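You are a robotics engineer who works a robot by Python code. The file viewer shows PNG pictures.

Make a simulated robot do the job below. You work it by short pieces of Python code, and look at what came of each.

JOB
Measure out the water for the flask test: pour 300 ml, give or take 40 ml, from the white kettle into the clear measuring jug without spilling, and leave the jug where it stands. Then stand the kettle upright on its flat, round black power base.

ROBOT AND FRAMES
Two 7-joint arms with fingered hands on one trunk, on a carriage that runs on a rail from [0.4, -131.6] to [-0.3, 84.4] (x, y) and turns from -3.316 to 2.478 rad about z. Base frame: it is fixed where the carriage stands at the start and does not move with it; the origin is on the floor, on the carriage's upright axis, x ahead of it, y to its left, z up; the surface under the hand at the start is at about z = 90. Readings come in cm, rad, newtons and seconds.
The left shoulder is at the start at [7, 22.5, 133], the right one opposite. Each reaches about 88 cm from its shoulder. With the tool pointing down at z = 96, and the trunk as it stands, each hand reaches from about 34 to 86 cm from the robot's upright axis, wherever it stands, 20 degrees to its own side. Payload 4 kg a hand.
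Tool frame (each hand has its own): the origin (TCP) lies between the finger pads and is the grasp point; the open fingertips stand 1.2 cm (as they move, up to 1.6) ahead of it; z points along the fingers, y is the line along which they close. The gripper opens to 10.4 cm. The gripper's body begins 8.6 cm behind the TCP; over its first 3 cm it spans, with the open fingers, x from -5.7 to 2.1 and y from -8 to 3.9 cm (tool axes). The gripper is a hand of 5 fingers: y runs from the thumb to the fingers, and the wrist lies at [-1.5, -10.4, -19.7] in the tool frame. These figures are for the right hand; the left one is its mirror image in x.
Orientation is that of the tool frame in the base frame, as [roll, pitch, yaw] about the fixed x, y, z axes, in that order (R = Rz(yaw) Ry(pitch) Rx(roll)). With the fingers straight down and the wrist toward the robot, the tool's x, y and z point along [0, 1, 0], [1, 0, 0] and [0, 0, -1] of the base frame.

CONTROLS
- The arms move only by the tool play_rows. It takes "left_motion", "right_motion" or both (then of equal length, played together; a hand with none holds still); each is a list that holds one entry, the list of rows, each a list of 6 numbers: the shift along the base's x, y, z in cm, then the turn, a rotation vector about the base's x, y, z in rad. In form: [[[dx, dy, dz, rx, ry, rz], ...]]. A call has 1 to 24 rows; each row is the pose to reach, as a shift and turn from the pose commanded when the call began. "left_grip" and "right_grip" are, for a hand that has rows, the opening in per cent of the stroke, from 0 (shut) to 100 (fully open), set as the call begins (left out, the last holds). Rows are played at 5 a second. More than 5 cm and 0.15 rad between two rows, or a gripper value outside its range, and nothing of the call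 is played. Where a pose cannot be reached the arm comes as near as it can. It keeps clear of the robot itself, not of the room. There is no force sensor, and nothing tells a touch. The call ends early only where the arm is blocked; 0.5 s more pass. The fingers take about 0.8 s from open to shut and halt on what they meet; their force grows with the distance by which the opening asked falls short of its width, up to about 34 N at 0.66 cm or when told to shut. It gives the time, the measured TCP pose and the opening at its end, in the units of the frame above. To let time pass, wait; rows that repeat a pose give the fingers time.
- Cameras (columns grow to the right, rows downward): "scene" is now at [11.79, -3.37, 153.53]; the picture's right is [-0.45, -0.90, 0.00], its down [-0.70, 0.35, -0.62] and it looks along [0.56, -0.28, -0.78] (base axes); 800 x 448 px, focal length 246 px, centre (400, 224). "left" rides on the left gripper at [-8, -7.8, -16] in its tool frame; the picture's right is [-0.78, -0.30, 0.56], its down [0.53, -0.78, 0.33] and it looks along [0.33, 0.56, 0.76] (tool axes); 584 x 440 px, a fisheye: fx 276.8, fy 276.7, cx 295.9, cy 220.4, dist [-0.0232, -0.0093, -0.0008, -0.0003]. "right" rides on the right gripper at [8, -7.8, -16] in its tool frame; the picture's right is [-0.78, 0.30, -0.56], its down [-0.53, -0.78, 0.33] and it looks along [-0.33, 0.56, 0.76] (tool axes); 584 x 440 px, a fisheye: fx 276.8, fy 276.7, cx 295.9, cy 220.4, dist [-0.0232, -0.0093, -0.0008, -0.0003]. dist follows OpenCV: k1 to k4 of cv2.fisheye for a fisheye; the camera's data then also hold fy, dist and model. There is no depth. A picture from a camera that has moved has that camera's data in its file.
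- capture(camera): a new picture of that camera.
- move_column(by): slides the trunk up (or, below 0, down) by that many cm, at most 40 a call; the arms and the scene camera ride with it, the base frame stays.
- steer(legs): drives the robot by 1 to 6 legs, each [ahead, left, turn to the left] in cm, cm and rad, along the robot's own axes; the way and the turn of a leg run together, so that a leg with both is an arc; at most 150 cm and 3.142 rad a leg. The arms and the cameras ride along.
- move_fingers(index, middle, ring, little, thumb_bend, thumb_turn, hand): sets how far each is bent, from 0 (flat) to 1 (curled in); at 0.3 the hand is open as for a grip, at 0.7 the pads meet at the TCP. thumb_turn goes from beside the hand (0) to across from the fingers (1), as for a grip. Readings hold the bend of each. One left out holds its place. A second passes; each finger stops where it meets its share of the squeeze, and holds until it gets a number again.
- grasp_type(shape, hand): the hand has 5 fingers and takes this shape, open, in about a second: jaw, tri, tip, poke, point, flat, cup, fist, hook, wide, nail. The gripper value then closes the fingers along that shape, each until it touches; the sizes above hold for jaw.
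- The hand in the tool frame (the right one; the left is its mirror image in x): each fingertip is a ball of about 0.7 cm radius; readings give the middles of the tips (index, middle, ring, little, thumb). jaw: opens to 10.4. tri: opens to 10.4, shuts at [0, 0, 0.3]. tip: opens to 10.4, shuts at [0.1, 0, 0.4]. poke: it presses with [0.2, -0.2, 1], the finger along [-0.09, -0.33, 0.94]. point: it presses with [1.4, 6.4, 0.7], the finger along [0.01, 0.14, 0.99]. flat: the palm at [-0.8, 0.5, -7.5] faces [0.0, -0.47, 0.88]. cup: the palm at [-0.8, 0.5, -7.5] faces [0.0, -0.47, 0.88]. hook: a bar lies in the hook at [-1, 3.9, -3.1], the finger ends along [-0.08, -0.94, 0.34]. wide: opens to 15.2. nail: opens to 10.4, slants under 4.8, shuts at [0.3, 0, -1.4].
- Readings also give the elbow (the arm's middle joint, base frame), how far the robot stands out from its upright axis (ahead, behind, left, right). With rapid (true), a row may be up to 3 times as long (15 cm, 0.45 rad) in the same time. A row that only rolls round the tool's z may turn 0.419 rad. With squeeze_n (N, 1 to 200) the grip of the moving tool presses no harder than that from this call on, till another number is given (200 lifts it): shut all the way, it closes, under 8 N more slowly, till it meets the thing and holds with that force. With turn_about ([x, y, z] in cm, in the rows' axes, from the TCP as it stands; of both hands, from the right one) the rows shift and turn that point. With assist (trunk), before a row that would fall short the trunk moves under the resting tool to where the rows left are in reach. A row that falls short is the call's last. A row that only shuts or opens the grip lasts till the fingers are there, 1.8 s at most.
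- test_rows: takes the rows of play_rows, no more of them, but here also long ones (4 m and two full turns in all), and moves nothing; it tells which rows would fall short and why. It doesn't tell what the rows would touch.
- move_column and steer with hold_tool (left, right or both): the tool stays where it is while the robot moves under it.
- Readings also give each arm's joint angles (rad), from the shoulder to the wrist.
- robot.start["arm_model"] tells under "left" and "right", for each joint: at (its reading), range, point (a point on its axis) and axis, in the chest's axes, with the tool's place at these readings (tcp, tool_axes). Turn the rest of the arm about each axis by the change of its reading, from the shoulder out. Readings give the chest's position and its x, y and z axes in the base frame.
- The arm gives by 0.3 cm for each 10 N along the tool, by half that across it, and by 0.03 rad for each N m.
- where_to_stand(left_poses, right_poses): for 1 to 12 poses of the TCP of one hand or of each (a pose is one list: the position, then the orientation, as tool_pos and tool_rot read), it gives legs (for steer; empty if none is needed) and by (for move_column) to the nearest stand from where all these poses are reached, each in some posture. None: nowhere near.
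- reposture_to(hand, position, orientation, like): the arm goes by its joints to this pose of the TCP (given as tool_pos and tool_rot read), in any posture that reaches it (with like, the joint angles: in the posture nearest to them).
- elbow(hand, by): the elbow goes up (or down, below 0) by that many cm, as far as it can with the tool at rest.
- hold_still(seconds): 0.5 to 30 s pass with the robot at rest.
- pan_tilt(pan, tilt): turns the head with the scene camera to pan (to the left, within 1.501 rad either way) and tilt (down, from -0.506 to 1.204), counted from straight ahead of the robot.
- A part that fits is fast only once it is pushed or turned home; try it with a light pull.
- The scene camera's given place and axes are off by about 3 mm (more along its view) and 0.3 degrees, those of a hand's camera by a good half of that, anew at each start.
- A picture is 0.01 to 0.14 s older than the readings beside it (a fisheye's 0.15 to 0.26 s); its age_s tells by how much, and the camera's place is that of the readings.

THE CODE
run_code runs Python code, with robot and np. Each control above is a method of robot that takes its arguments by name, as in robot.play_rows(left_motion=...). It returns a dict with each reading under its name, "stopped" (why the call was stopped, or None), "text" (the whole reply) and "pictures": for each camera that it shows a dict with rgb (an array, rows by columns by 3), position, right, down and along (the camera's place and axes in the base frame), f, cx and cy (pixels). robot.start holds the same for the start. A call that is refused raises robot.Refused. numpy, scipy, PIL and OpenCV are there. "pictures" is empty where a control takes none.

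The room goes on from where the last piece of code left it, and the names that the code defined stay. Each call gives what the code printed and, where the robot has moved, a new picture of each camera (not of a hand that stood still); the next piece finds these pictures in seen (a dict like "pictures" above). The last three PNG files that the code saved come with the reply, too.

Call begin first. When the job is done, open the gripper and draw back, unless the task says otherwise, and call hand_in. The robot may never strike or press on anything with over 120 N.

Request:
begin()

```text
The code runs in /workdir/runs/start0.
time: 0.0
left_tool_pos: [59.29, -1.17, 127.1]
left_tool_rot: [-3.141, 0.001, 1.573]
left_gripper_width: 10.36
left_shape: jaw
left_bend: [0.3, 0.3, 0.3, 0.3, 0.3, 0.97]
left_fingertips: [[-0.59, 5.82, 0.34], [1.11, 5.94, 0.44], [2.81, 6.01, 0.08], [4.27, 5.76, -1.95], [0.01, -5.87, 0.16]]
left_joint angles: [1.679, 0.267, -1.295, 1.58, 1.052, -1.679, 1.213]
left_elbow: [40.16, 29.56, 137.35]
right_tool_pos: [35.84, -51.05, 127.26]
right_tool_rot: [3.141, 0.001, 1.572]
right_gripper_width: 10.37
right_shape: jaw
right_bend: [0.3, 0.3, 0.3, 0.3, 0.3, 0.97]
right_fingertips: [[0.59, 5.83, 0.32], [-1.14, 5.88, 0.37], [-2.78, 5.87, 0.02], [-4.33, 5.76, -1.91], [0.05, -5.85, 0.18]]
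right_joint angles: [1.241, 2.028, -0.913, 2.039, 1.806, -1.178, 0.101]
right_elbow: [-5.33, -53.78, 138.67]
trunk travel left (down, up): [-82.5, 11.5]
robot x, y, heading: [0.22, 0.33, 0.003]
stands out: [66.9, 22.8, 106.4, 153.7]
chest position: [-0.04, 0.07, 132.9]
chest axes: [[1.0, 0.0, 0.0], [0.0, 1.0, 0.0], [0.0, 0.0, 1.0]]
head pan, tilt: [-0.463, 0.895]
at 0 s; pictures: scene, right, left
```

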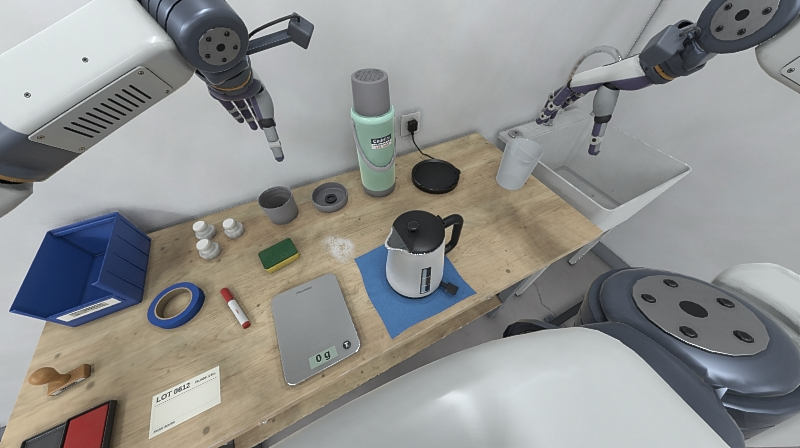

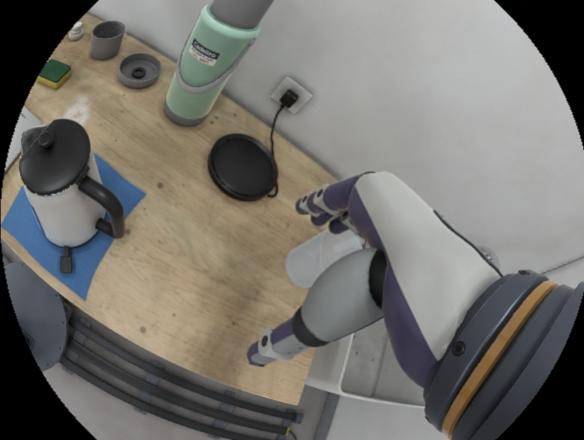

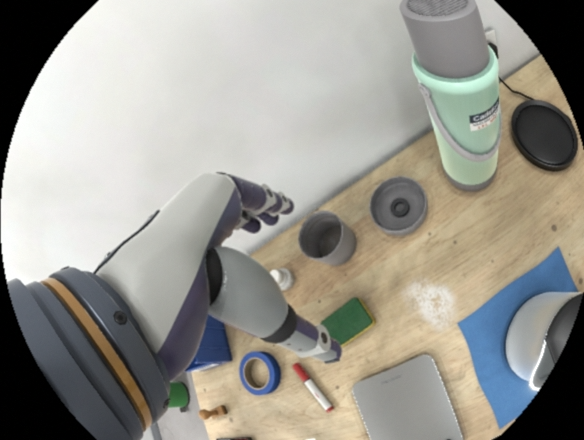

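```python
import json, os
from PIL import Image
s=robot.start
for k,v in s.items():
    if k not in('pictures','text'): print(k, v)
for c,p in s['pictures'].items():
    print(c,{k:(v if k!='rgb' else v.shape) for k,v in p.items()})
def crop(p,box,sc,name):
    im=Image.fromarray(p['rgb'] if isinstance(p,dict) else p).crop(box)
    im=im.resize((int(im.width*sc),int(im.height*sc)),Image.LANCZOS); im.save(name)
crop(s['pictures']['scene'],(330,100,630,340),4,'a.png')
crop(s['pictures']['right'],(0,80,380,330),3,'b.png')
print(os.listdir('.'))
```

```text
stopped None
time 0.0
left_tool_pos [59.29, -1.17, 127.1]
left_tool_rot [-3.141, 0.001, 1.573]
left_gripper_width 10.36
left_shape jaw
left_bend [0.3, 0.3, 0.3, 0.3, 0.3, 0.97]
left_fingertips [[-0.59, 5.82, 0.34], [1.11, 5.94, 0.44], [2.81, 6.01, 0.08], [4.27, 5.76, -1.95], [0.01, -5.87, 0.16]]
left_joint angles [1.679, 0.267, -1.295, 1.58, 1.052, -1.679, 1.213]
left_elbow [40.16, 29.56, 137.35]
right_tool_pos [35.84, -51.05, 127.26]
right_tool_rot [3.141, 0.001, 1.572]
right_gripper_width 10.37
right_shape jaw
right_bend [0.3, 0.3, 0.3, 0.3, 0.3, 0.97]
right_fingertips [[0.59, 5.83, 0.32], [-1.14, 5.88, 0.37], [-2.78, 5.87, 0.02], [-4.33, 5.76, -1.91], [0.05, -5.85, 0.18]]
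right_joint angles [1.241, 2.028, -0.913, 2.039, 1.806, -1.178, 0.101]
right_elbow [-5.33, -53.78, 138.67]
trunk travel left (down, up) [-82.5, 11.5]
robot x, y, heading [0.22, 0.33, 0.003]
stands out [66.9, 22.8, 106.4, 153.7]
chest position [-0.04, 0.07, 132.9]
chest axes [[1.0, 0.0, 0.0], [0.0, 1.0, 0.0], [0.0, 0.0, 1.0]]
head pan, tilt [-0.463, 0.895]
arm_model {'left': {'at': [1.67866, 0.26669, -1.29538, 1.5797, 1.05191, -1.67936, 1.21283], 'range': [[-1.15192, 2.96706], [-0.40143, 2.56563], [-2.56563, 2.56563], [0.03491, 2.51327], [-2.86234, 2.86234], [-2.00713, 2.00713], [-3.00197, 3.00197]], 'point': [[7.0, 15.5, 0.0], [7.0, 22.5, 0.0], [16.78, 25.19, 1.06], [40.05, 29.6, 4.13], [44.17, 20.58, 7.38], [48.83, 0.33, 13.83], [52.14, 0.33, 9.44]], 'axis': [[0.0, -1.0, 0.0], [-0.1076, 0.0, 0.9942], [-0.959, -0.2635, -0.1038], [0.1748, -0.2624, -0.949], [-0.2143, 0.9306, -0.2967], [-0.7478, -0.3517, -0.5631], [-0.6014, -0.0002, 0.7989]], 'slides': [False, False, False, False, False, False, False], 'tcp': [59.26, -1.17, -5.89], 'tool_axes': [[-0.0013, 1.0, -0.0007], [1.0, 0.0013, -0.0005], [-0.0005, -0.0007, -1.0]]}, 'right': {'at': [1.2411, 2.02755, -0.91211, 2.03854, 1.80589, -1.1781, 0.10053], 'range': [[-1.15192, 2.96706], [-0.40143, 2.56563], [-2.56563, 2.56563], [0.03491, 2.51327], [-2.86234, 2.86234], [-2.00713, 2.00713], [-3.00197, 3.00197]], 'point': [[7.0, -15.5, 0.0], [7.0, -22.5, 0.0], [2.74, -31.65, 1.46], [-5.45, -53.71, 5.55], [4.46, -54.67, 8.66], [25.45, -52.64, 14.04], [28.76, -52.65, 9.65]], 'axis': [[0.0, -1.0, 0.0], [-0.3237, 0.0, -0.9462], [-0.4173, -0.8975, 0.1428], [-0.2638, 0.27, 0.926], [0.9644, 0.0933, 0.2475], [0.0804, -0.9949, 0.0614], [0.6018, -0.0006, -0.7986]], 'slides': [False, False, False, False, False, False, False], 'tcp': [35.89, -51.16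, -5.68], 'tool_axes': [[-0.0003, 1.0, -0.001], [1.0, 0.0003, 0.0], [0.0, -0.001, -1.0]]}}
scene {'position': array([ 11.79,  -3.37, 153.53]), 'right': array([-0.4456, -0.8952,  0.    ]), 'down': array([-0.699 ,  0.348 , -0.6247]), 'along': array([ 0.5592, -0.2784, -0.7809]), 'f': 246.1, 'cx': 400.0, 'cy': 224.0, 'age_s': 0.023, 'rgb': (448, 800, 3)}
right {'position': array([ 28.29, -43.21, 143.37]), 'right': array([ 0.297 , -0.7748,  0.5581]), 'down': array([-0.7754, -0.5368, -0.3326]), 'along': array([ 0.5573, -0.3341, -0.7602]), 'f': 276.8, 'cx': 295.9, 'cy': 220.4, 'fy': 276.7, 'dist': array([-0.0232, -0.0093, -0.0008, -0.0003]), 'model': 'fisheye', 'age_s': 0.162, 'rgb': (440, 584, 3)}
left {'position': array([ 51.52,  -9.2 , 143.16]), 'right': array([-0.2943, -0.7776, -0.5556]), 'down': array([-0.7783,  0.5325, -0.3329]), 'along': array([ 0.5547,  0.3345, -0.7619]), 'f': 276.8, 'cx': 295.9, 'cy': 220.4, 'fy': 276.7, 'dist': array([-0.0232, -0.0093, -0.0008, -0.0003]), 'model': 'fisheye', 'age_s': 0.183, 'rgb': (440, 584, 3)}
['now.json', '.link', '.new', 'a.png', '.mark', '.shown', 'printed.txt', 'pics', 'b.png']
at 0 s; pictures: a.png, b.png
```

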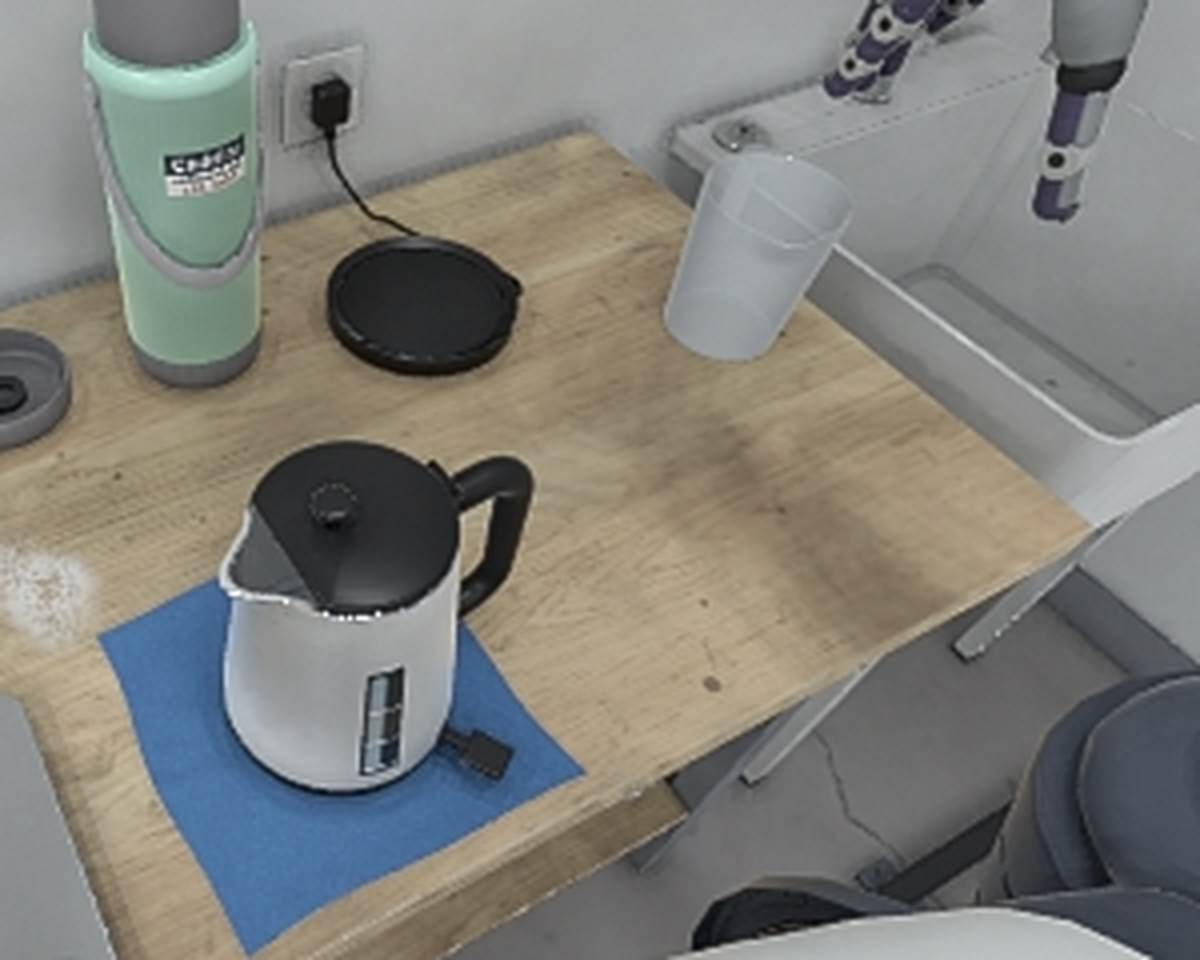

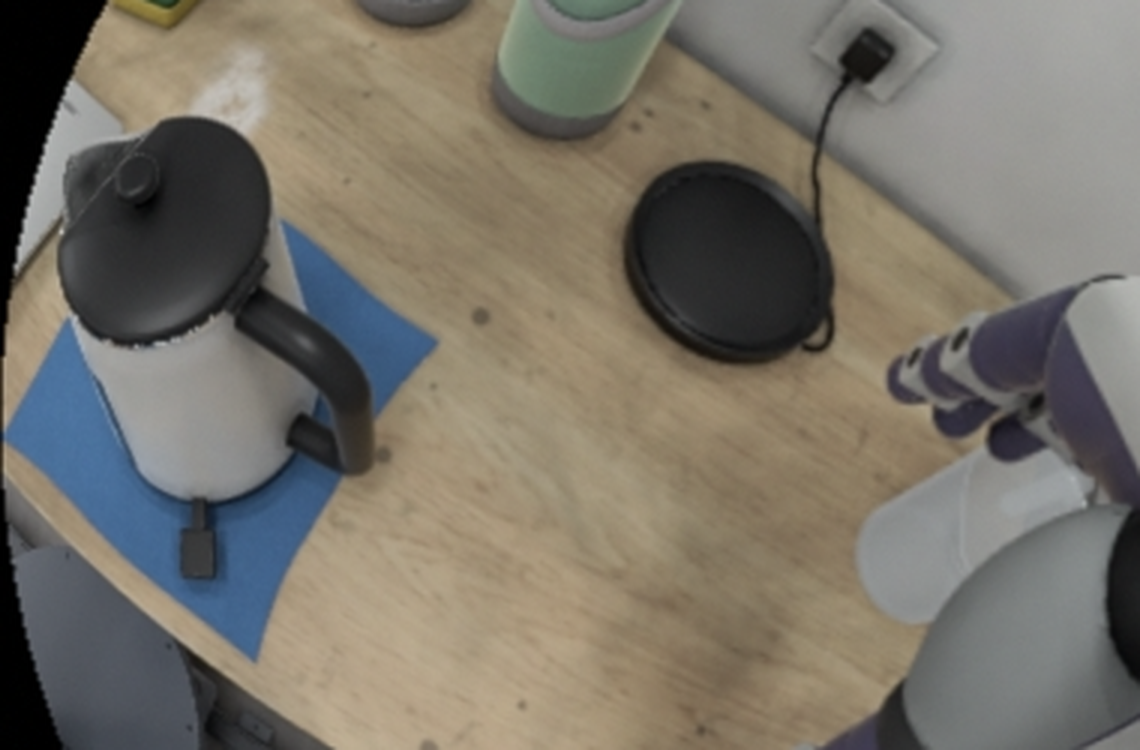

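```python
import cv2
from scipy.spatial.transform import Rotation as Rot
from scipy.optimize import least_squares
from PIL import ImageDraw
np.set_printoptions(precision=3,suppress=True,linewidth=150)
def ray(p,u,v):
    x=(u-p['cx'])/p['f']; y=(v-p['cy'])/p.get('fy',p['f'])
    if p.get('model')=='fisheye':
        td=np.hypot(x,y); k=p['dist']; t=td
        for _ in range(20):
            t=td/(1+k[0]*t**2+k[1]*t**4+k[2]*t**6+k[3]*t**8)
        d=np.array([x/max(td,1e-9)*np.sin(t),y/max(td,1e-9)*np.sin(t),np.cos(t)])
    else: d=np.array([x,y,1.])
    w=d[0]*p['right']+d[1]*p['down']+d[2]*p['along']
    return np.array(p['position'],float),w/np.linalg.norm(w)
def proj(p,P):
    P=np.atleast_2d(np.array(P,float)); d=P-p['position']
    x=d@p['right'];y=d@p['down'];z=d@p['along']
    if p.get('model')=='fisheye':
        r=np.hypot(x,y); t=np.arctan2(r,z);k=p['dist']
        td=t*(1+k[0]*t**2+k[1]*t**4+k[2]*t**6+k[3]*t**8)
        o=np.stack([p['cx']+p['f']*td*x/np.maximum(r,1e-9),p['cy']+p['fy']*td*y/np.maximum(r,1e-9)],1)
    else: o=np.stack([p['cx']+p['f']*x/z,p['cy']+p['f']*y/z],1)
    return o
def onz(p,u,v,z):
    o,d=ray(p,u,v); return o+d*(z-o[2])/d[2]
def tri(*obs):
    A=np.zeros((3,3));b=np.zeros(3);rs=[]
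    for p,u,v in obs:
        o,d=ray(p,u,v);M=np.eye(3)-np.outer(d,d);A+=M;b+=M@o;rs.append((o,M))
    X=np.linalg.solve(A,b)
    return X,[round(float(np.linalg.norm(M@(X-o))),2) for o,M in rs]
S0=s['pictures']['scene'];R0=s['pictures']['right'];L0=s['pictures']['left']
sa=lambda u,v:(S0,330+u/4-.5,100+v/4-.5)
rb=lambda u,v:(R0,u/3-.5,80+v/3-.5)
print('knob',tri(sa(333,500),rb(137,177)))
print('cloth corner',tri(sa(584,772),rb(257,660)))
print('spot',tri(sa(712,684),rb(430,745)))
print('base',tri(sa(423,297),rb(730,253),(L0,545,133)))
print('switch',tri(sa(487,752),rb(198,552)))
print('handle top',tri(sa(513,475),rb(345,385)))
print('jug bottom',onz(*sa(722,318),90),onz(*rb(912,560),90))
for n,uv in dict(tablecorner=(1093,527),far=(590,130),front=(300,955)).items(): print(n,onz(*sa(*uv),90))
```

```text
knob (array([ 39.511, -20.409, 112.441]), [0.31, 0.31])
cloth corner (array([ 26.807, -33.855,  89.87 ]), [0.19, 0.19])
spot (array([ 28.146, -46.01 ,  90.072]), [0.06, 0.06])
base (array([ 70.75 , -47.512,  92.523]), [0.49, 0.32, 0.3])
switch (array([ 30.084, -27.742,  92.495]), [0.25, 0.25])
handle top (array([ 40.088, -33.703, 106.765]), [0.4, 0.4])
jug bottom [ 58.279 -74.094  90.   ] [ 57.365 -72.905  90.   ]
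tablecorner [ 25.421 -83.302  90.   ]
far [ 90.84 -83.29  90.  ]
front [ 25.229 -11.273  90.   ]
at 0 s; pictures: none, as the robot has not moved
```

```python
state={'r':s}
def upd(r):
    state['r']=r
    if r.get('stopped'): print('STOPPED:',r['stopped'])
    return r
def pose(h,r=None):
    r=r or state['r']
    return np.array(r[h+'_tool_pos'],float),Rot.from_euler('xyz',r[h+'_tool_rot']).as_matrix()
def rpy(R): return Rot.from_matrix(R).as_euler('xyz').tolist()
def mkrows(p0,R0_,p1,R1,step=4.0,ast=0.12,nmin=1):
    dp=np.array(p1)-p0; rv=Rot.from_matrix(R1@R0_.T).as_rotvec()
    n=int(max(nmin,np.ceil(np.linalg.norm(dp)/step),np.ceil(np.linalg.norm(rv)/ast)))
    return [list(map(float,np.r_[dp*i/n,rv*i/n])) for i in range(1,n+1)]
def show(r=None,h=('left','right')):
    r=r or state['r']
    for hh in ([h] if isinstance(h,str) else h):
        print(hh,r[hh+'_tool_pos'],r[hh+'_tool_rot'],'w',r[hh+'_gripper_width'],'q',r[hh+'_joint angles'],'elb',r[hh+'_elbow'])
    print('t',r['time'],'base',r['robot x, y, heading'],'chest',r['chest position'])
def test(h,p1,R1):
    p0,R0_=pose(h); rows=mkrows(p0,R0_,p1,R1,step=20,ast=0.5)
    t=robot.test_rows(**{h+'_motion':[rows]}); return t['text']
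def go(h,p1,R1=None,step=4.0,ast=0.12,**kw):
    p0,R0_=pose(h)
    if R1 is None:R1=R0_
    rows=mkrows(p0,R0_,p1,R1,step,ast)
    base=np.zeros(6)
    while rows:
        ch=rows[:24];rows=rows[24:]
        r=upd(robot.play_rows(**{h+'_motion':[[list(map(float,np.array(x)-base)) for x in ch]]},**kw))
        base=np.array(ch[-1])
        if r.get('stopped'):break
    return r
CAMP={'right':np.array([8,-7.8,-16.]),'left':np.array([-8,-7.8,-16.])}
CAMR={}
for h in('left','right'):
    p,R=pose(h,s);c=s['pictures'][h]
    CAMP[h]=R.T@(c['position']-p);CAMR[h]=R.T@np.stack([c['right'],c['down'],c['along']],1)
print(CAMP,CAMR)
r=upd(robot.pan_tilt(pan=-1.1,tilt=0.65))
print(r['text']); S1=r['pictures'].get('scene')
```

```text
{'right': array([  7.833,  -7.531, -16.122]), 'left': array([ -8.029,  -7.797, -16.047])} {'left': array([[-0.776,  0.535,  0.334],
       [-0.296, -0.777,  0.556],
       [ 0.557,  0.333,  0.761]]), 'right': array([[-0.776, -0.536, -0.334],
       [ 0.296, -0.776,  0.556],
       [-0.557,  0.333,  0.761]])}
time: 1.4
left_tool_pos: [59.29, -1.17, 127.1]
left_tool_rot: [-3.141, 0.001, 1.573]
left_gripper_width: 10.36
left_shape: jaw
left_bend: [0.3, 0.3, 0.3, 0.3, 0.3, 0.97]
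left_fingertips: [[-0.59, 5.82, 0.34], [1.11, 5.94, 0.44], [2.81, 6.01, 0.08], [4.27, 5.76, -1.95], [0.01, -5.87, 0.16]]
left_joint angles: [1.679, 0.267, -1.295, 1.58, 1.052, -1.679, 1.213]
left_elbow: [40.16, 29.56, 137.35]
right_tool_pos: [35.84, -51.05, 127.26]
right_tool_rot: [3.141, 0.001, 1.572]
right_gripper_width: 10.37
right_shape: jaw
right_bend: [0.3, 0.3, 0.3, 0.3, 0.3, 0.97]
right_fingertips: [[0.59, 5.83, 0.32], [-1.14, 5.88, 0.37], [-2.78, 5.87, 0.02], [-4.33, 5.76, -1.91], [0.05, -5.85, 0.18]]
right_joint angles: [1.241, 2.028, -0.913, 2.039, 1.806, -1.178, 0.101]
right_elbow: [-5.33, -53.78, 138.67]
trunk travel left (down, up): [-82.5, 11.5]
robot x, y, heading: [0.22, 0.33, 0.003]
stands out: [66.9, 22.8, 106.4, 153.7]
chest position: [-0.04, 0.07, 132.9]
chest axes: [[1.0, 0.0, 0.0], [0.0, 1.0, 0.0], [0.0, 0.0, 1.0]]
head pan, tilt: [-1.098, 0.651]
at 1 s; pictures: scene
```

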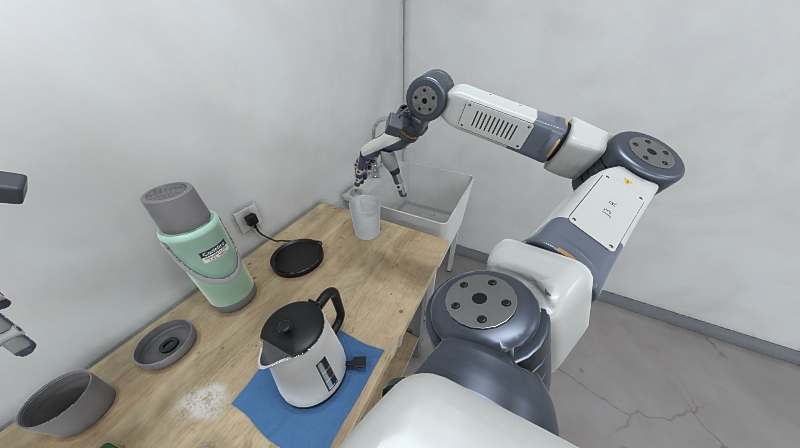

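```python
print('wall floor',onz(S1,700,342,0),onz(S1,620,307,0),onz(S1,795,372,0))
print('flask top',tri((S0,370,76),(S1,166,192),(L0,440,2)))
print('flask bot',onz(S0,379,182,90),onz(S1,236,290,90))
print('jug rim',tri((S0,525,149),(S1,365,201)))
print('sink corner',tri((S0,691,168),(S1,474,177)))
print('tap top',tri((S0,603,49),(S1,383,118)))
crop(S1,(300,80,500,260),5,'a.png')
print(robot.where_to_stand.__doc__)
```

```text
Traceback (most recent call last):
  File "code4", line 2, in <module>
    print('wall floor',onz(S1,700,342,0),onz(S1,620,307,0),onz(S1,795,372,0))
                       ~~~^^^^^^^^^^^^^^
  File "code2", line 27, in onz
    o,d=ray(p,u,v); return o+d*(z-o[2])/d[2]
        ~~~^^^^^^^
  File "code2", line 8, in ray
    x=(u-p['cx'])/p['f']; y=(v-p['cy'])/p.get('fy',p['f'])
         ~^^^^^^
TypeError: 'NoneType' object is not subscriptable
at 1 s; pictures: none, as the robot has not moved
```

```python
S1=seen['scene']
print('wall floor',onz(S1,700,342,0),onz(S1,620,307,0),onz(S1,795,372,0))
print('flask top',tri((S0,370,76),(S1,166,192),(L0,440,2)))
print('flask bot',onz(S0,379,182,90),onz(S1,236,290,90))
print('jug rim',tri((S0,525,149),(S1,365,201)))
print('sink corner',tri((S0,691,168),(S1,474,177)))
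print('tap top',tri((S0,603,49),(S1,383,118)))
crop(S1,(300,80,500,260),5,'a.png')
```

```text
wall floor [-125.793 -165.843    0.   ] [ -84.767 -173.624    0.   ] [-167.858 -167.476    0.   ]
flask top (array([ 73.55 , -25.779, 129.343]), [0.19, 0.14, 0.09])
flask bot [ 79.299 -27.999  90.   ] [ 79.404 -28.49   90.   ]
jug rim (array([ 58.023, -74.144, 104.151]), [0.45, 0.45])
sink corner (array([  32.603, -158.917,   83.204]), [0.26, 0.26])
tap top (array([  71.897, -113.454,  124.526]), [0.34, 0.34])
at 1 s; pictures: a.png
```

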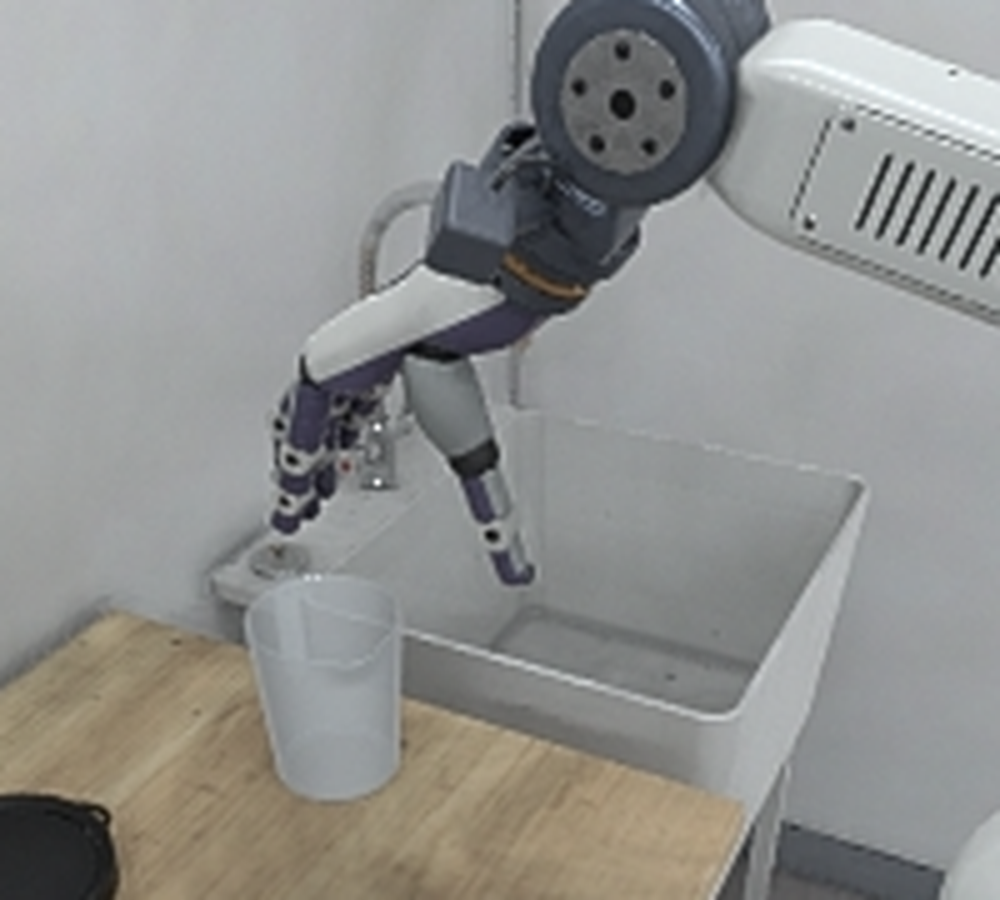

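```python
p,R=pose('right')
print(test('right',[42,-80,116],R))
r=go('right',[42,-80,116]);show()
```

```text
every row is in reach
right fingertips at the last pose, as now bent (base frame): [[47.9, -79.5, 115.8], [48.0, -81.2, 115.7], [48.0, -82.9, 116.1], [47.8, -84.4, 118.0], [36.2, -80.1, 115.9]]
left [59.27, -1.15, 127.11] [-3.141, 0.003, 1.573] w 10.36 q [1.679, 0.267, -1.295, 1.58, 1.052, -1.679, 1.213] elb [40.16, 29.56, 137.35]
right [42.1, -80.25, 115.96] [3.141, 0.001, 1.572] w 10.35 q [1.286, 1.452, -1.026, 0.6, 1.838, -1.278, -0.92] elb [12.8, -56.23, 132.4]
t 4.3 base [0.22, 0.33, 0.003] chest [-0.07, 0.09, 132.9]
at 4 s; pictures: scene, right
```

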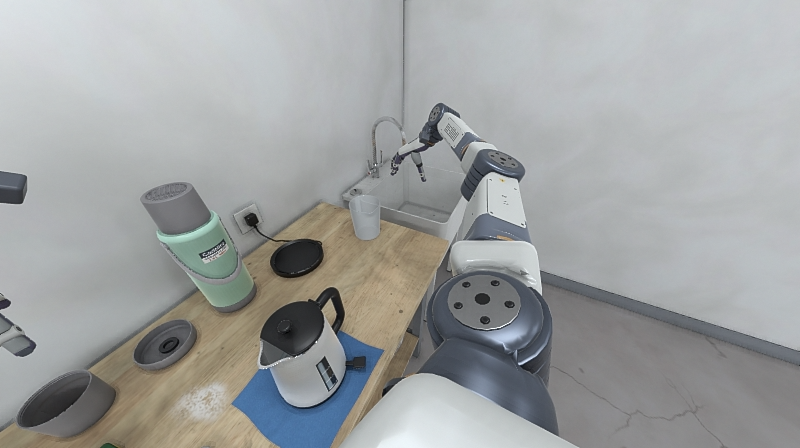

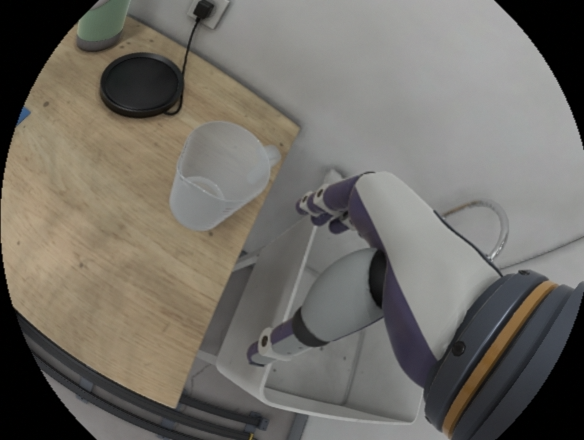

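```python
R1=seen['right'];S2=seen['scene']
crop(R1,(150,100,300,245),7,'a.png')
crop(R1,(80,35,210,135),7,'b.png')
```

```text
at 4 s; pictures: a.png, b.png
```

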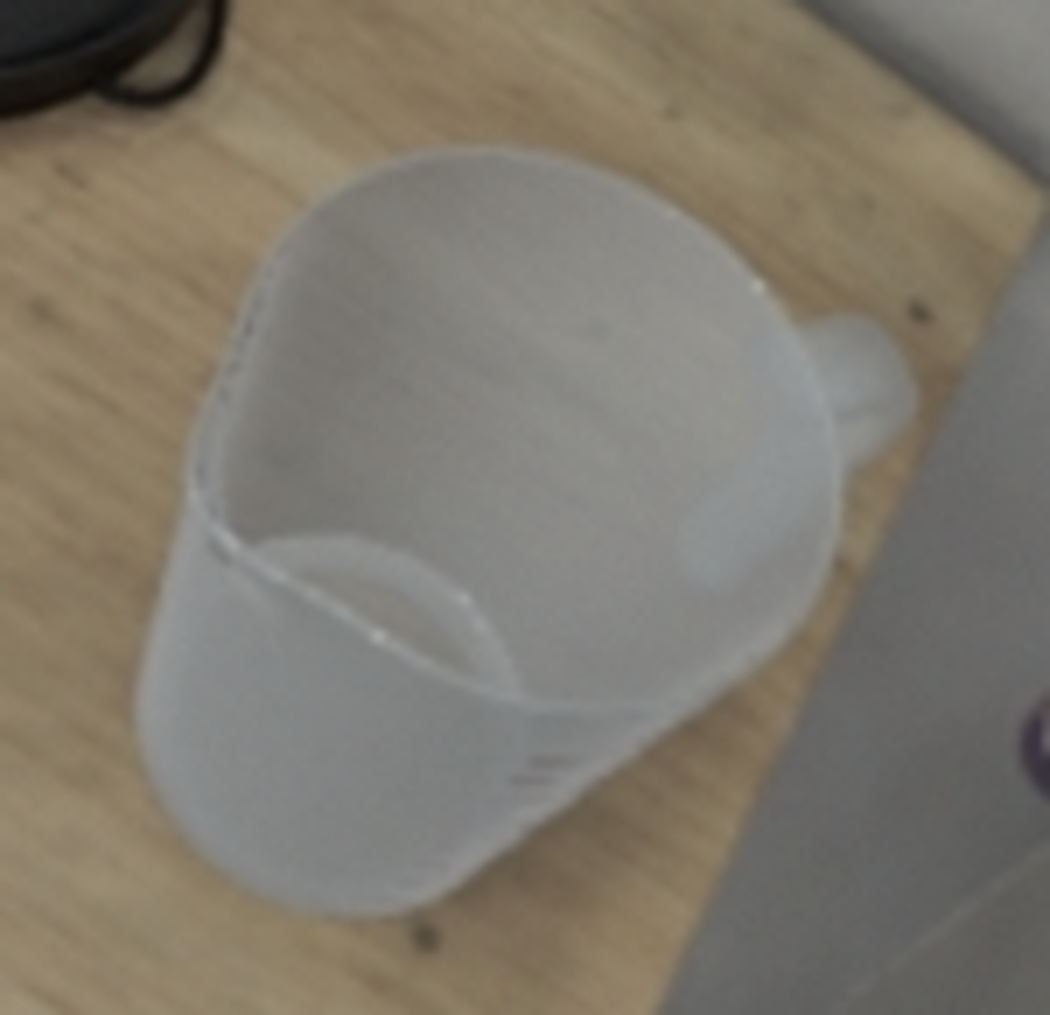

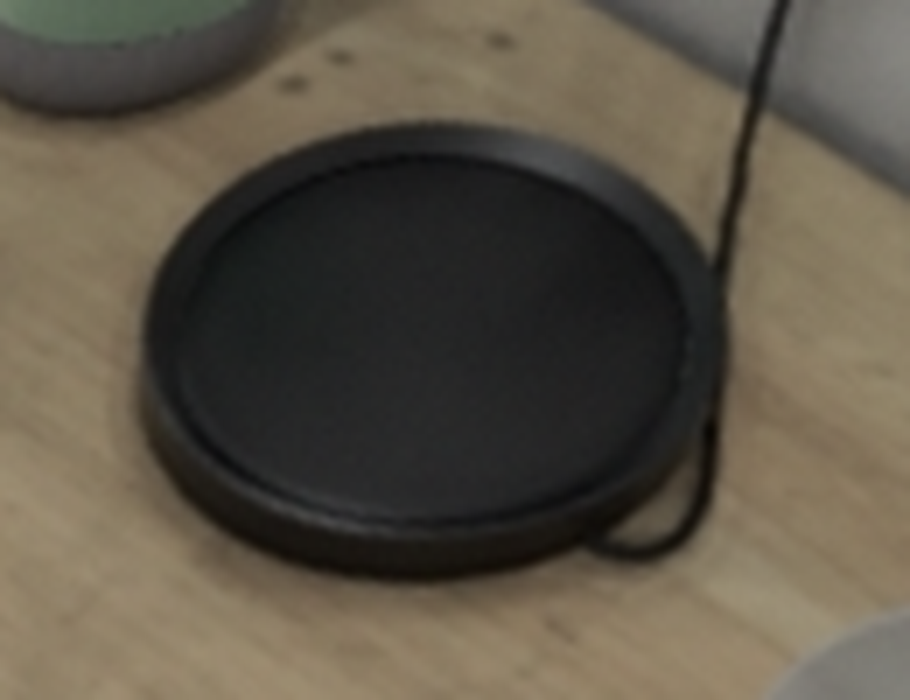

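```python
p,R=pose('left'); print(test('left',[44,14,132],R))
r=go('left',[44,14,132])
r=go('right',[38,-50,125]);show()
r=upd(robot.pan_tilt(pan=-0.3,tilt=0.95))
```

```text
every row is in reach
left fingertips at the last pose, as now bent (base frame): [[49.8, 13.4, 131.7], [49.9, 15.1, 131.6], [50.0, 16.8, 132.0], [49.7, 18.3, 133.9], [38.1, 14.0, 131.8]]
left [43.9, 13.92, 131.98] [-3.141, 0.003, 1.573] w 10.39 q [1.909, 0.81, -1.262, 2.215, 1.45, -1.763, 1.363] elb [30.21, 45.83, 141.92]
right [37.92, -49.83, 125.13] [3.141, 0.001, 1.572] w 10.35 q [1.187, 1.99, -0.929, 2.07, 1.742, -1.107, 0.169] elb [-4.01, -54.26, 138.88]
t 8.7 base [0.22, 0.33, 0.003] chest [-0.01, 0.09, 133.03]
at 10 s; pictures: scene, right, left
```

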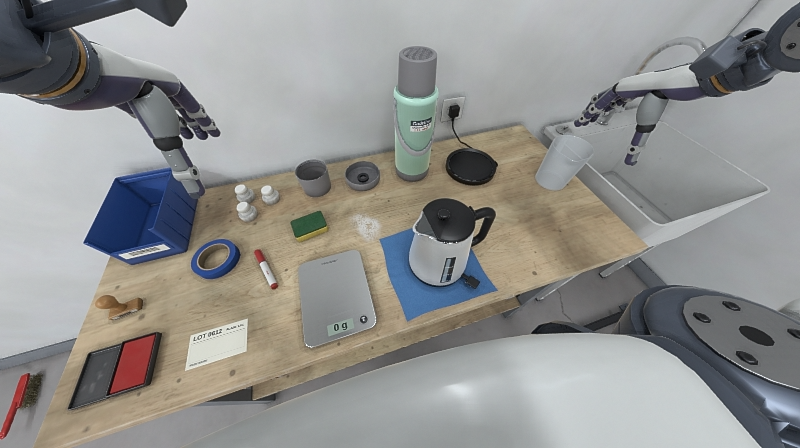

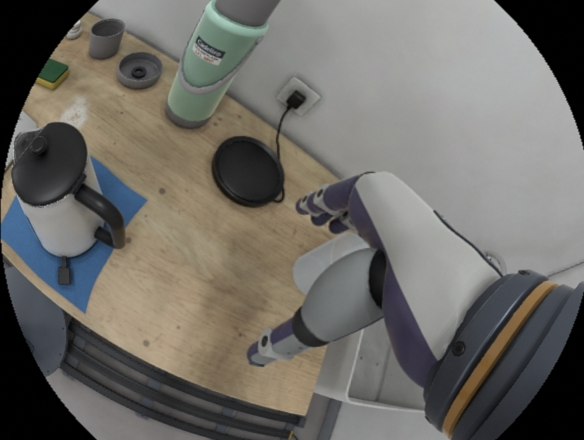

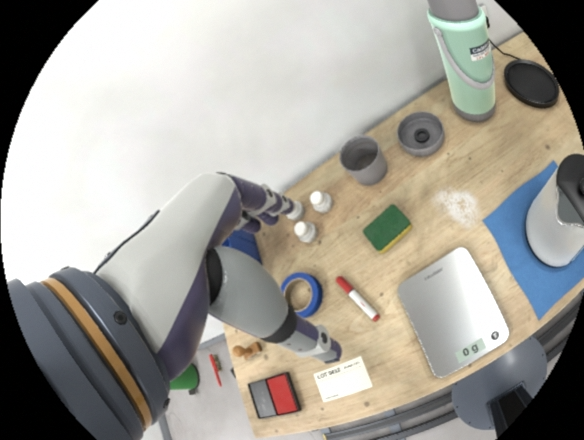

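```python
S3=seen['scene'];R2=seen['right'];L2=seen['left']
r=upd(robot.steer(legs=[[0,-32,0]]));show()
r=upd(robot.pan_tilt(pan=0.0,tilt=0.95))
```

```text
left [43.9, -18.07, 131.88] [-3.141, 0.0, 1.575] w 10.39 q [1.909, 0.808, -1.262, 2.215, 1.45, -1.763, 1.363] elb [30.21, 14.1, 141.96]
right [37.97, -81.77, 125.17] [3.141, 0.0, 1.573] w 10.35 q [1.187, 1.99, -0.929, 2.07, 1.744, -1.108, 0.169] elb [-3.71, -86.0, 138.89]
t 12.9 base [0.18, -31.88, 0.004] chest [0.15, -31.96, 133.06]
at 14 s; pictures: scene, right, left
```

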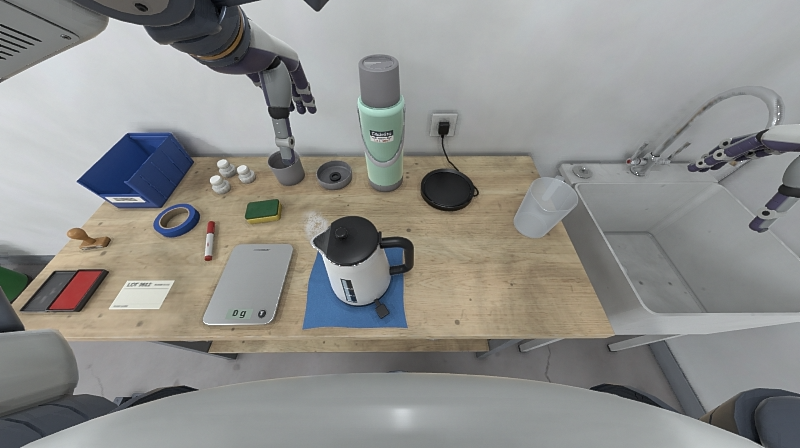

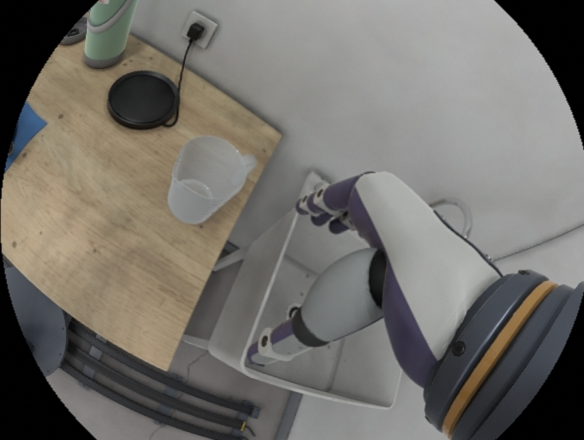

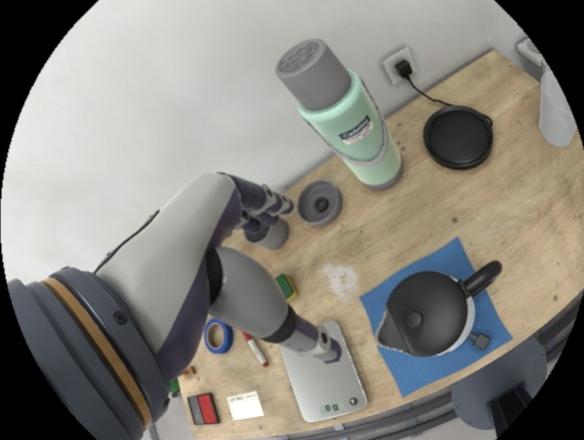

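```python
S4=seen['scene'];R3=seen['right'];L3=seen['left']
crop(S4,(295,195,435,335),7,'a.png')
crop(L3,(365,245,515,375),7,'b.png')
r=upd(robot.steer(legs=[[0,-32,0]]));show()
def Rlev(head,pitch=0,roll=0):
    # right hand: tool x up, tool z at the heading (deg); pitch down about the horizontal axis across the forearm
    a=np.radians(head);z=np.array([np.cos(a),np.sin(a),0]);x=np.array([0,0,1.]);y=np.cross(z,x)
    R=np.stack([x,y,z],1); f=0.6*y+0.8*z
    return Rot.from_rotvec(np.cross(x,f)*np.radians(pitch)).as_matrix()@Rot.from_rotvec(f*np.radians(roll)).as_matrix()@R
Rv=Rlev(95,20)
C=np.array([48,-102,111.]);P=C-Rv@CAMP['right'];print(P,P+Rv@[-1.5,-10.4,-19.7])
print(test('right',P,Rv))
print(test('right',P+[-5,-5,15],Rv))
```

```text
left [44.05, -49.86, 131.85] [-3.141, 0.001, 1.575] w 10.39 q [1.909, 0.81, -1.262, 2.215, 1.45, -1.763, 1.363] elb [30.18, -17.9, 141.71]
right [38.12, -113.65, 125.14] [3.141, 0.0, 1.573] w 10.35 q [1.187, 1.99, -0.929, 2.07, 1.744, -1.108, 0.169] elb [-3.53, -117.83, 138.49]
t 16.7 base [0.12, -63.46, -0.0] chest [0.11, -63.79, 133.08]
[ 52.128 -88.45   97.683] [  43.914 -108.29   103.798]
every row is in reach
right fingertips at the last pose, as now bent (base frame): [[57.8, -87.5, 96.9], [57.6, -87.9, 95.3], [57.3, -88.8, 93.8], [57.1, -91.1, 93.0], [46.3, -88.5, 98.8]]
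every row is in reach
right fingertips at the last pose, as now bent (base frame): [[52.8, -92.5, 111.9], [52.6, -92.9, 110.3], [52.3, -93.8, 108.8], [52.1, -96.1, 108.0], [41.3, -93.5, 113.8]]
at 17 s; pictures: scene, right, left, a.png, b.png
```

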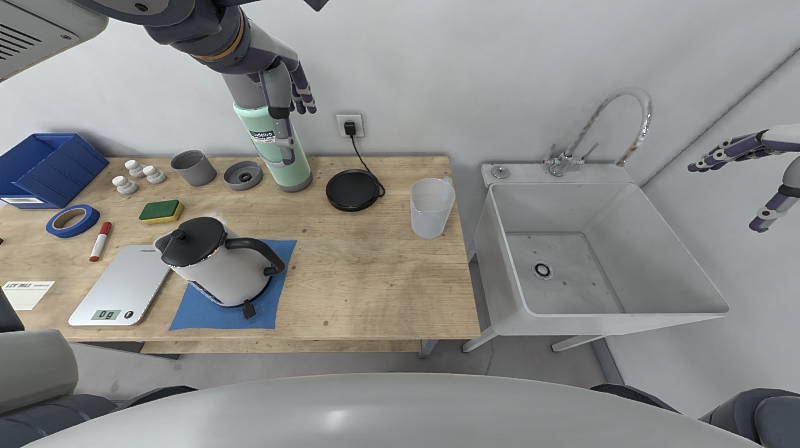

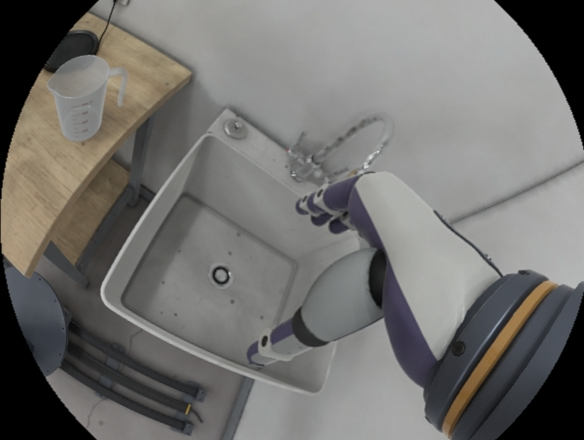

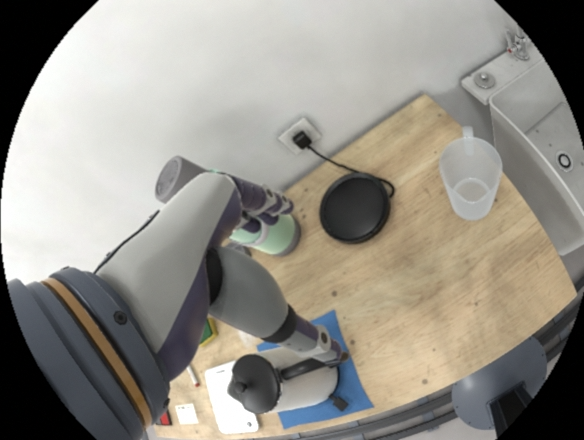

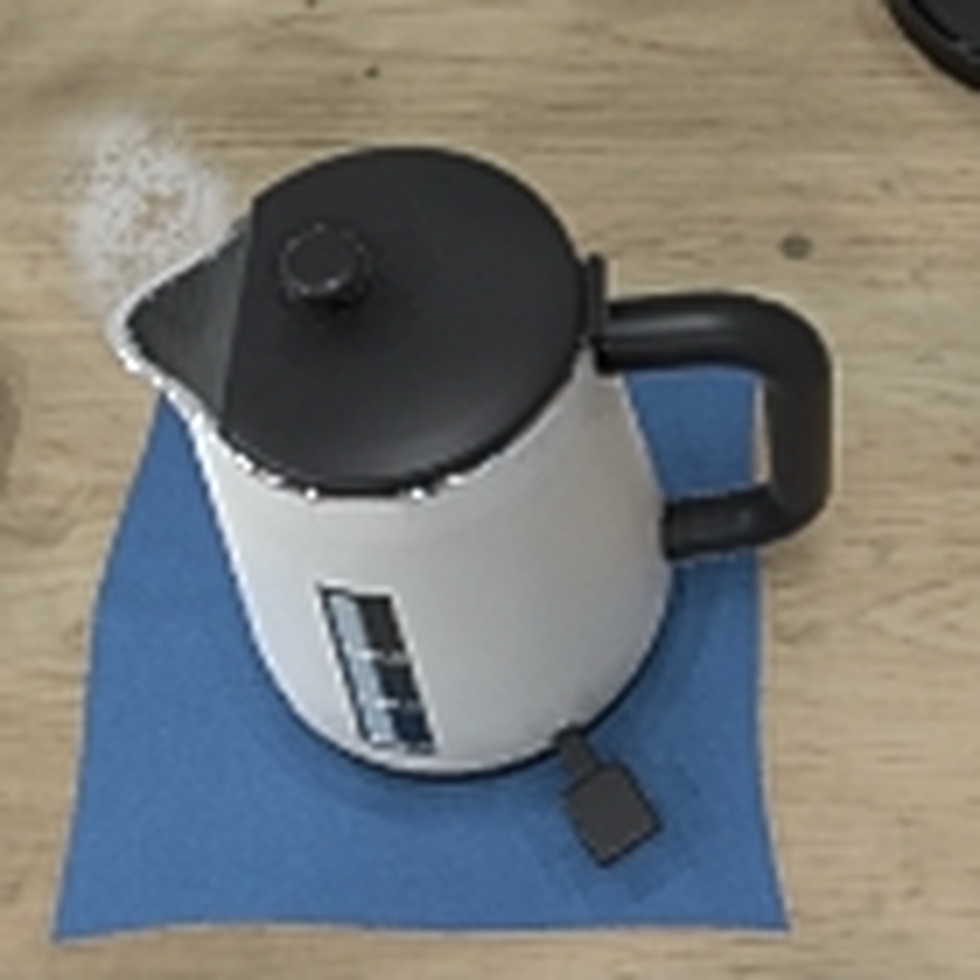

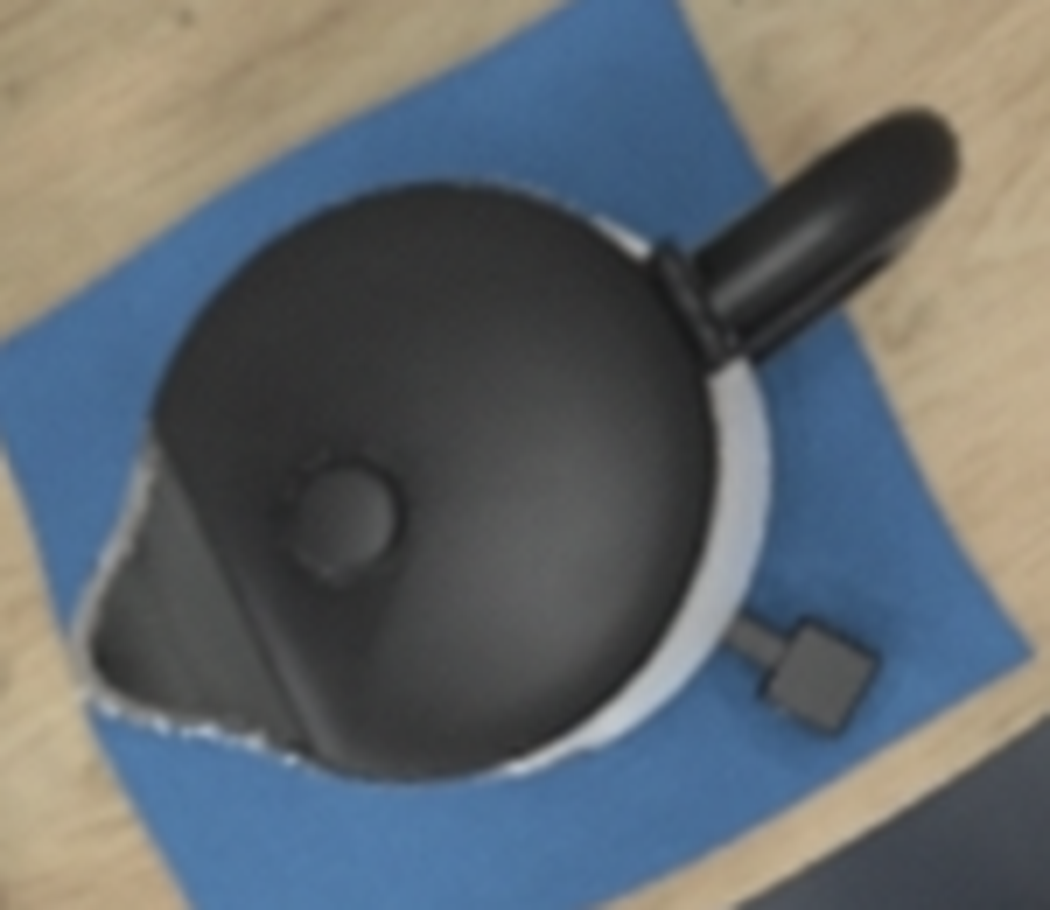

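```python
S5=seen['scene'];R4=seen['right'];L4=seen['left']
crop(R4,(35,45,145,150),8,'a.png')
r=go('right',P+[-5,-7,15],Rv);show()
```

```text
left [44.17, -49.77, 131.89] [-3.141, 0.001, 1.575] w 10.39 q [1.902, 0.81, -1.26, 2.218, 1.445, -1.763, 1.365] elb [30.06, -17.6, 141.49]
right [47.19, -95.19, 112.64] [-2.508, -1.22, 1.024] w 10.35 q [0.005, 1.497, -0.377, 1.761, 2.852, -0.731, -0.141] elb [9.32, -120.21, 130.05]
t 21.2 base [0.12, -63.47, -0.0] chest [0.31, -63.77, 133.19]
at 21 s; pictures: scene, right, a.png
```

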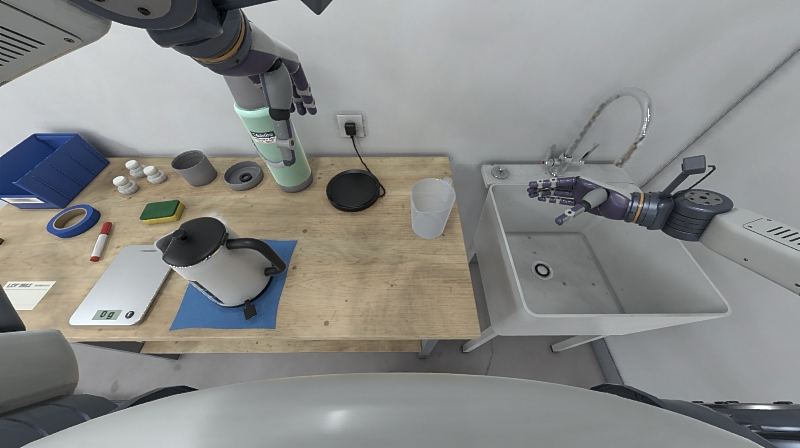

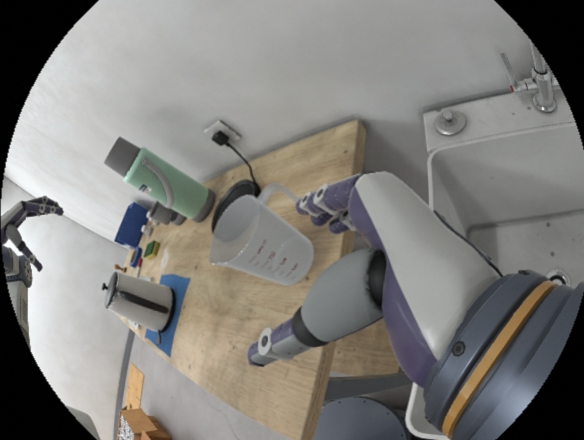

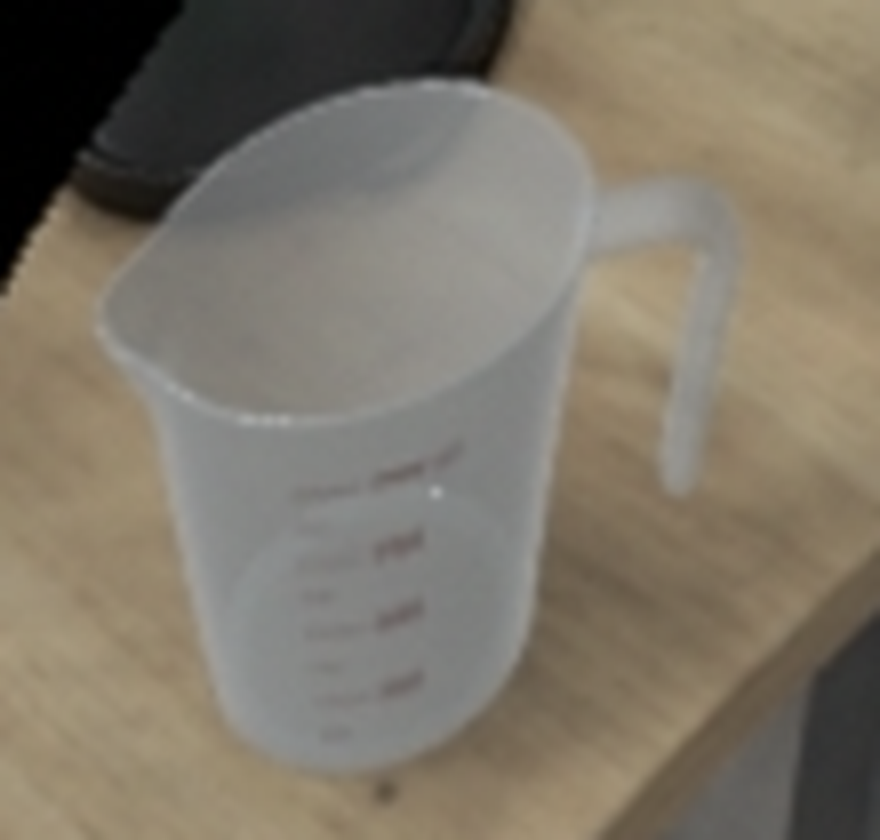

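```python
R5=seen['right']
print('sink rim',tri((S5,530,316),(S4,652,312)),tri((S5,728,309),(S3,768,189)))
Rv=Rlev(92,8)
C=np.array([52,-103,110.]);P=C-Rv@CAMP['right'];print(P,P+Rv@[-1.5,-10.4,-19.7])
print(test('right',P,Rv))
r=go('right',P,Rv);show()
```

```text
sink rim (array([ 30.511, -97.37 ,  87.672]), [0.42, 0.42]) (array([  32.019, -150.984,   86.641]), [0.13, 0.13])
[ 58.244 -87.658  99.819] [  48.541 -107.705  101.396]
every row is in reach
right fingertips at the last pose, as now bent (base frame): [[63.9, -87.2, 99.9], [63.9, -87.3, 98.2], [63.8, -87.9, 96.5], [63.5, -90.0, 95.3], [52.2, -87.8, 100.3]]
left [44.05, -49.77, 131.97] [-3.141, 0.001, 1.575] w 10.39 q [1.906, 0.808, -1.258, 2.215, 1.449, -1.765, 1.363] elb [30.26, -18.09, 141.91]
right [58.14, -87.67, 99.84] [-2.466, -1.432, 0.929] w 10.35 q [0.332, 0.738, -0.433, 1.227, 2.384, -0.88, -0.154] elb [17.49, -108.54, 109.36]
t 22.9 base [0.12, -63.47, -0.0] chest [0.1, -63.9, 133.06]
at 23 s; pictures: scene, right
```

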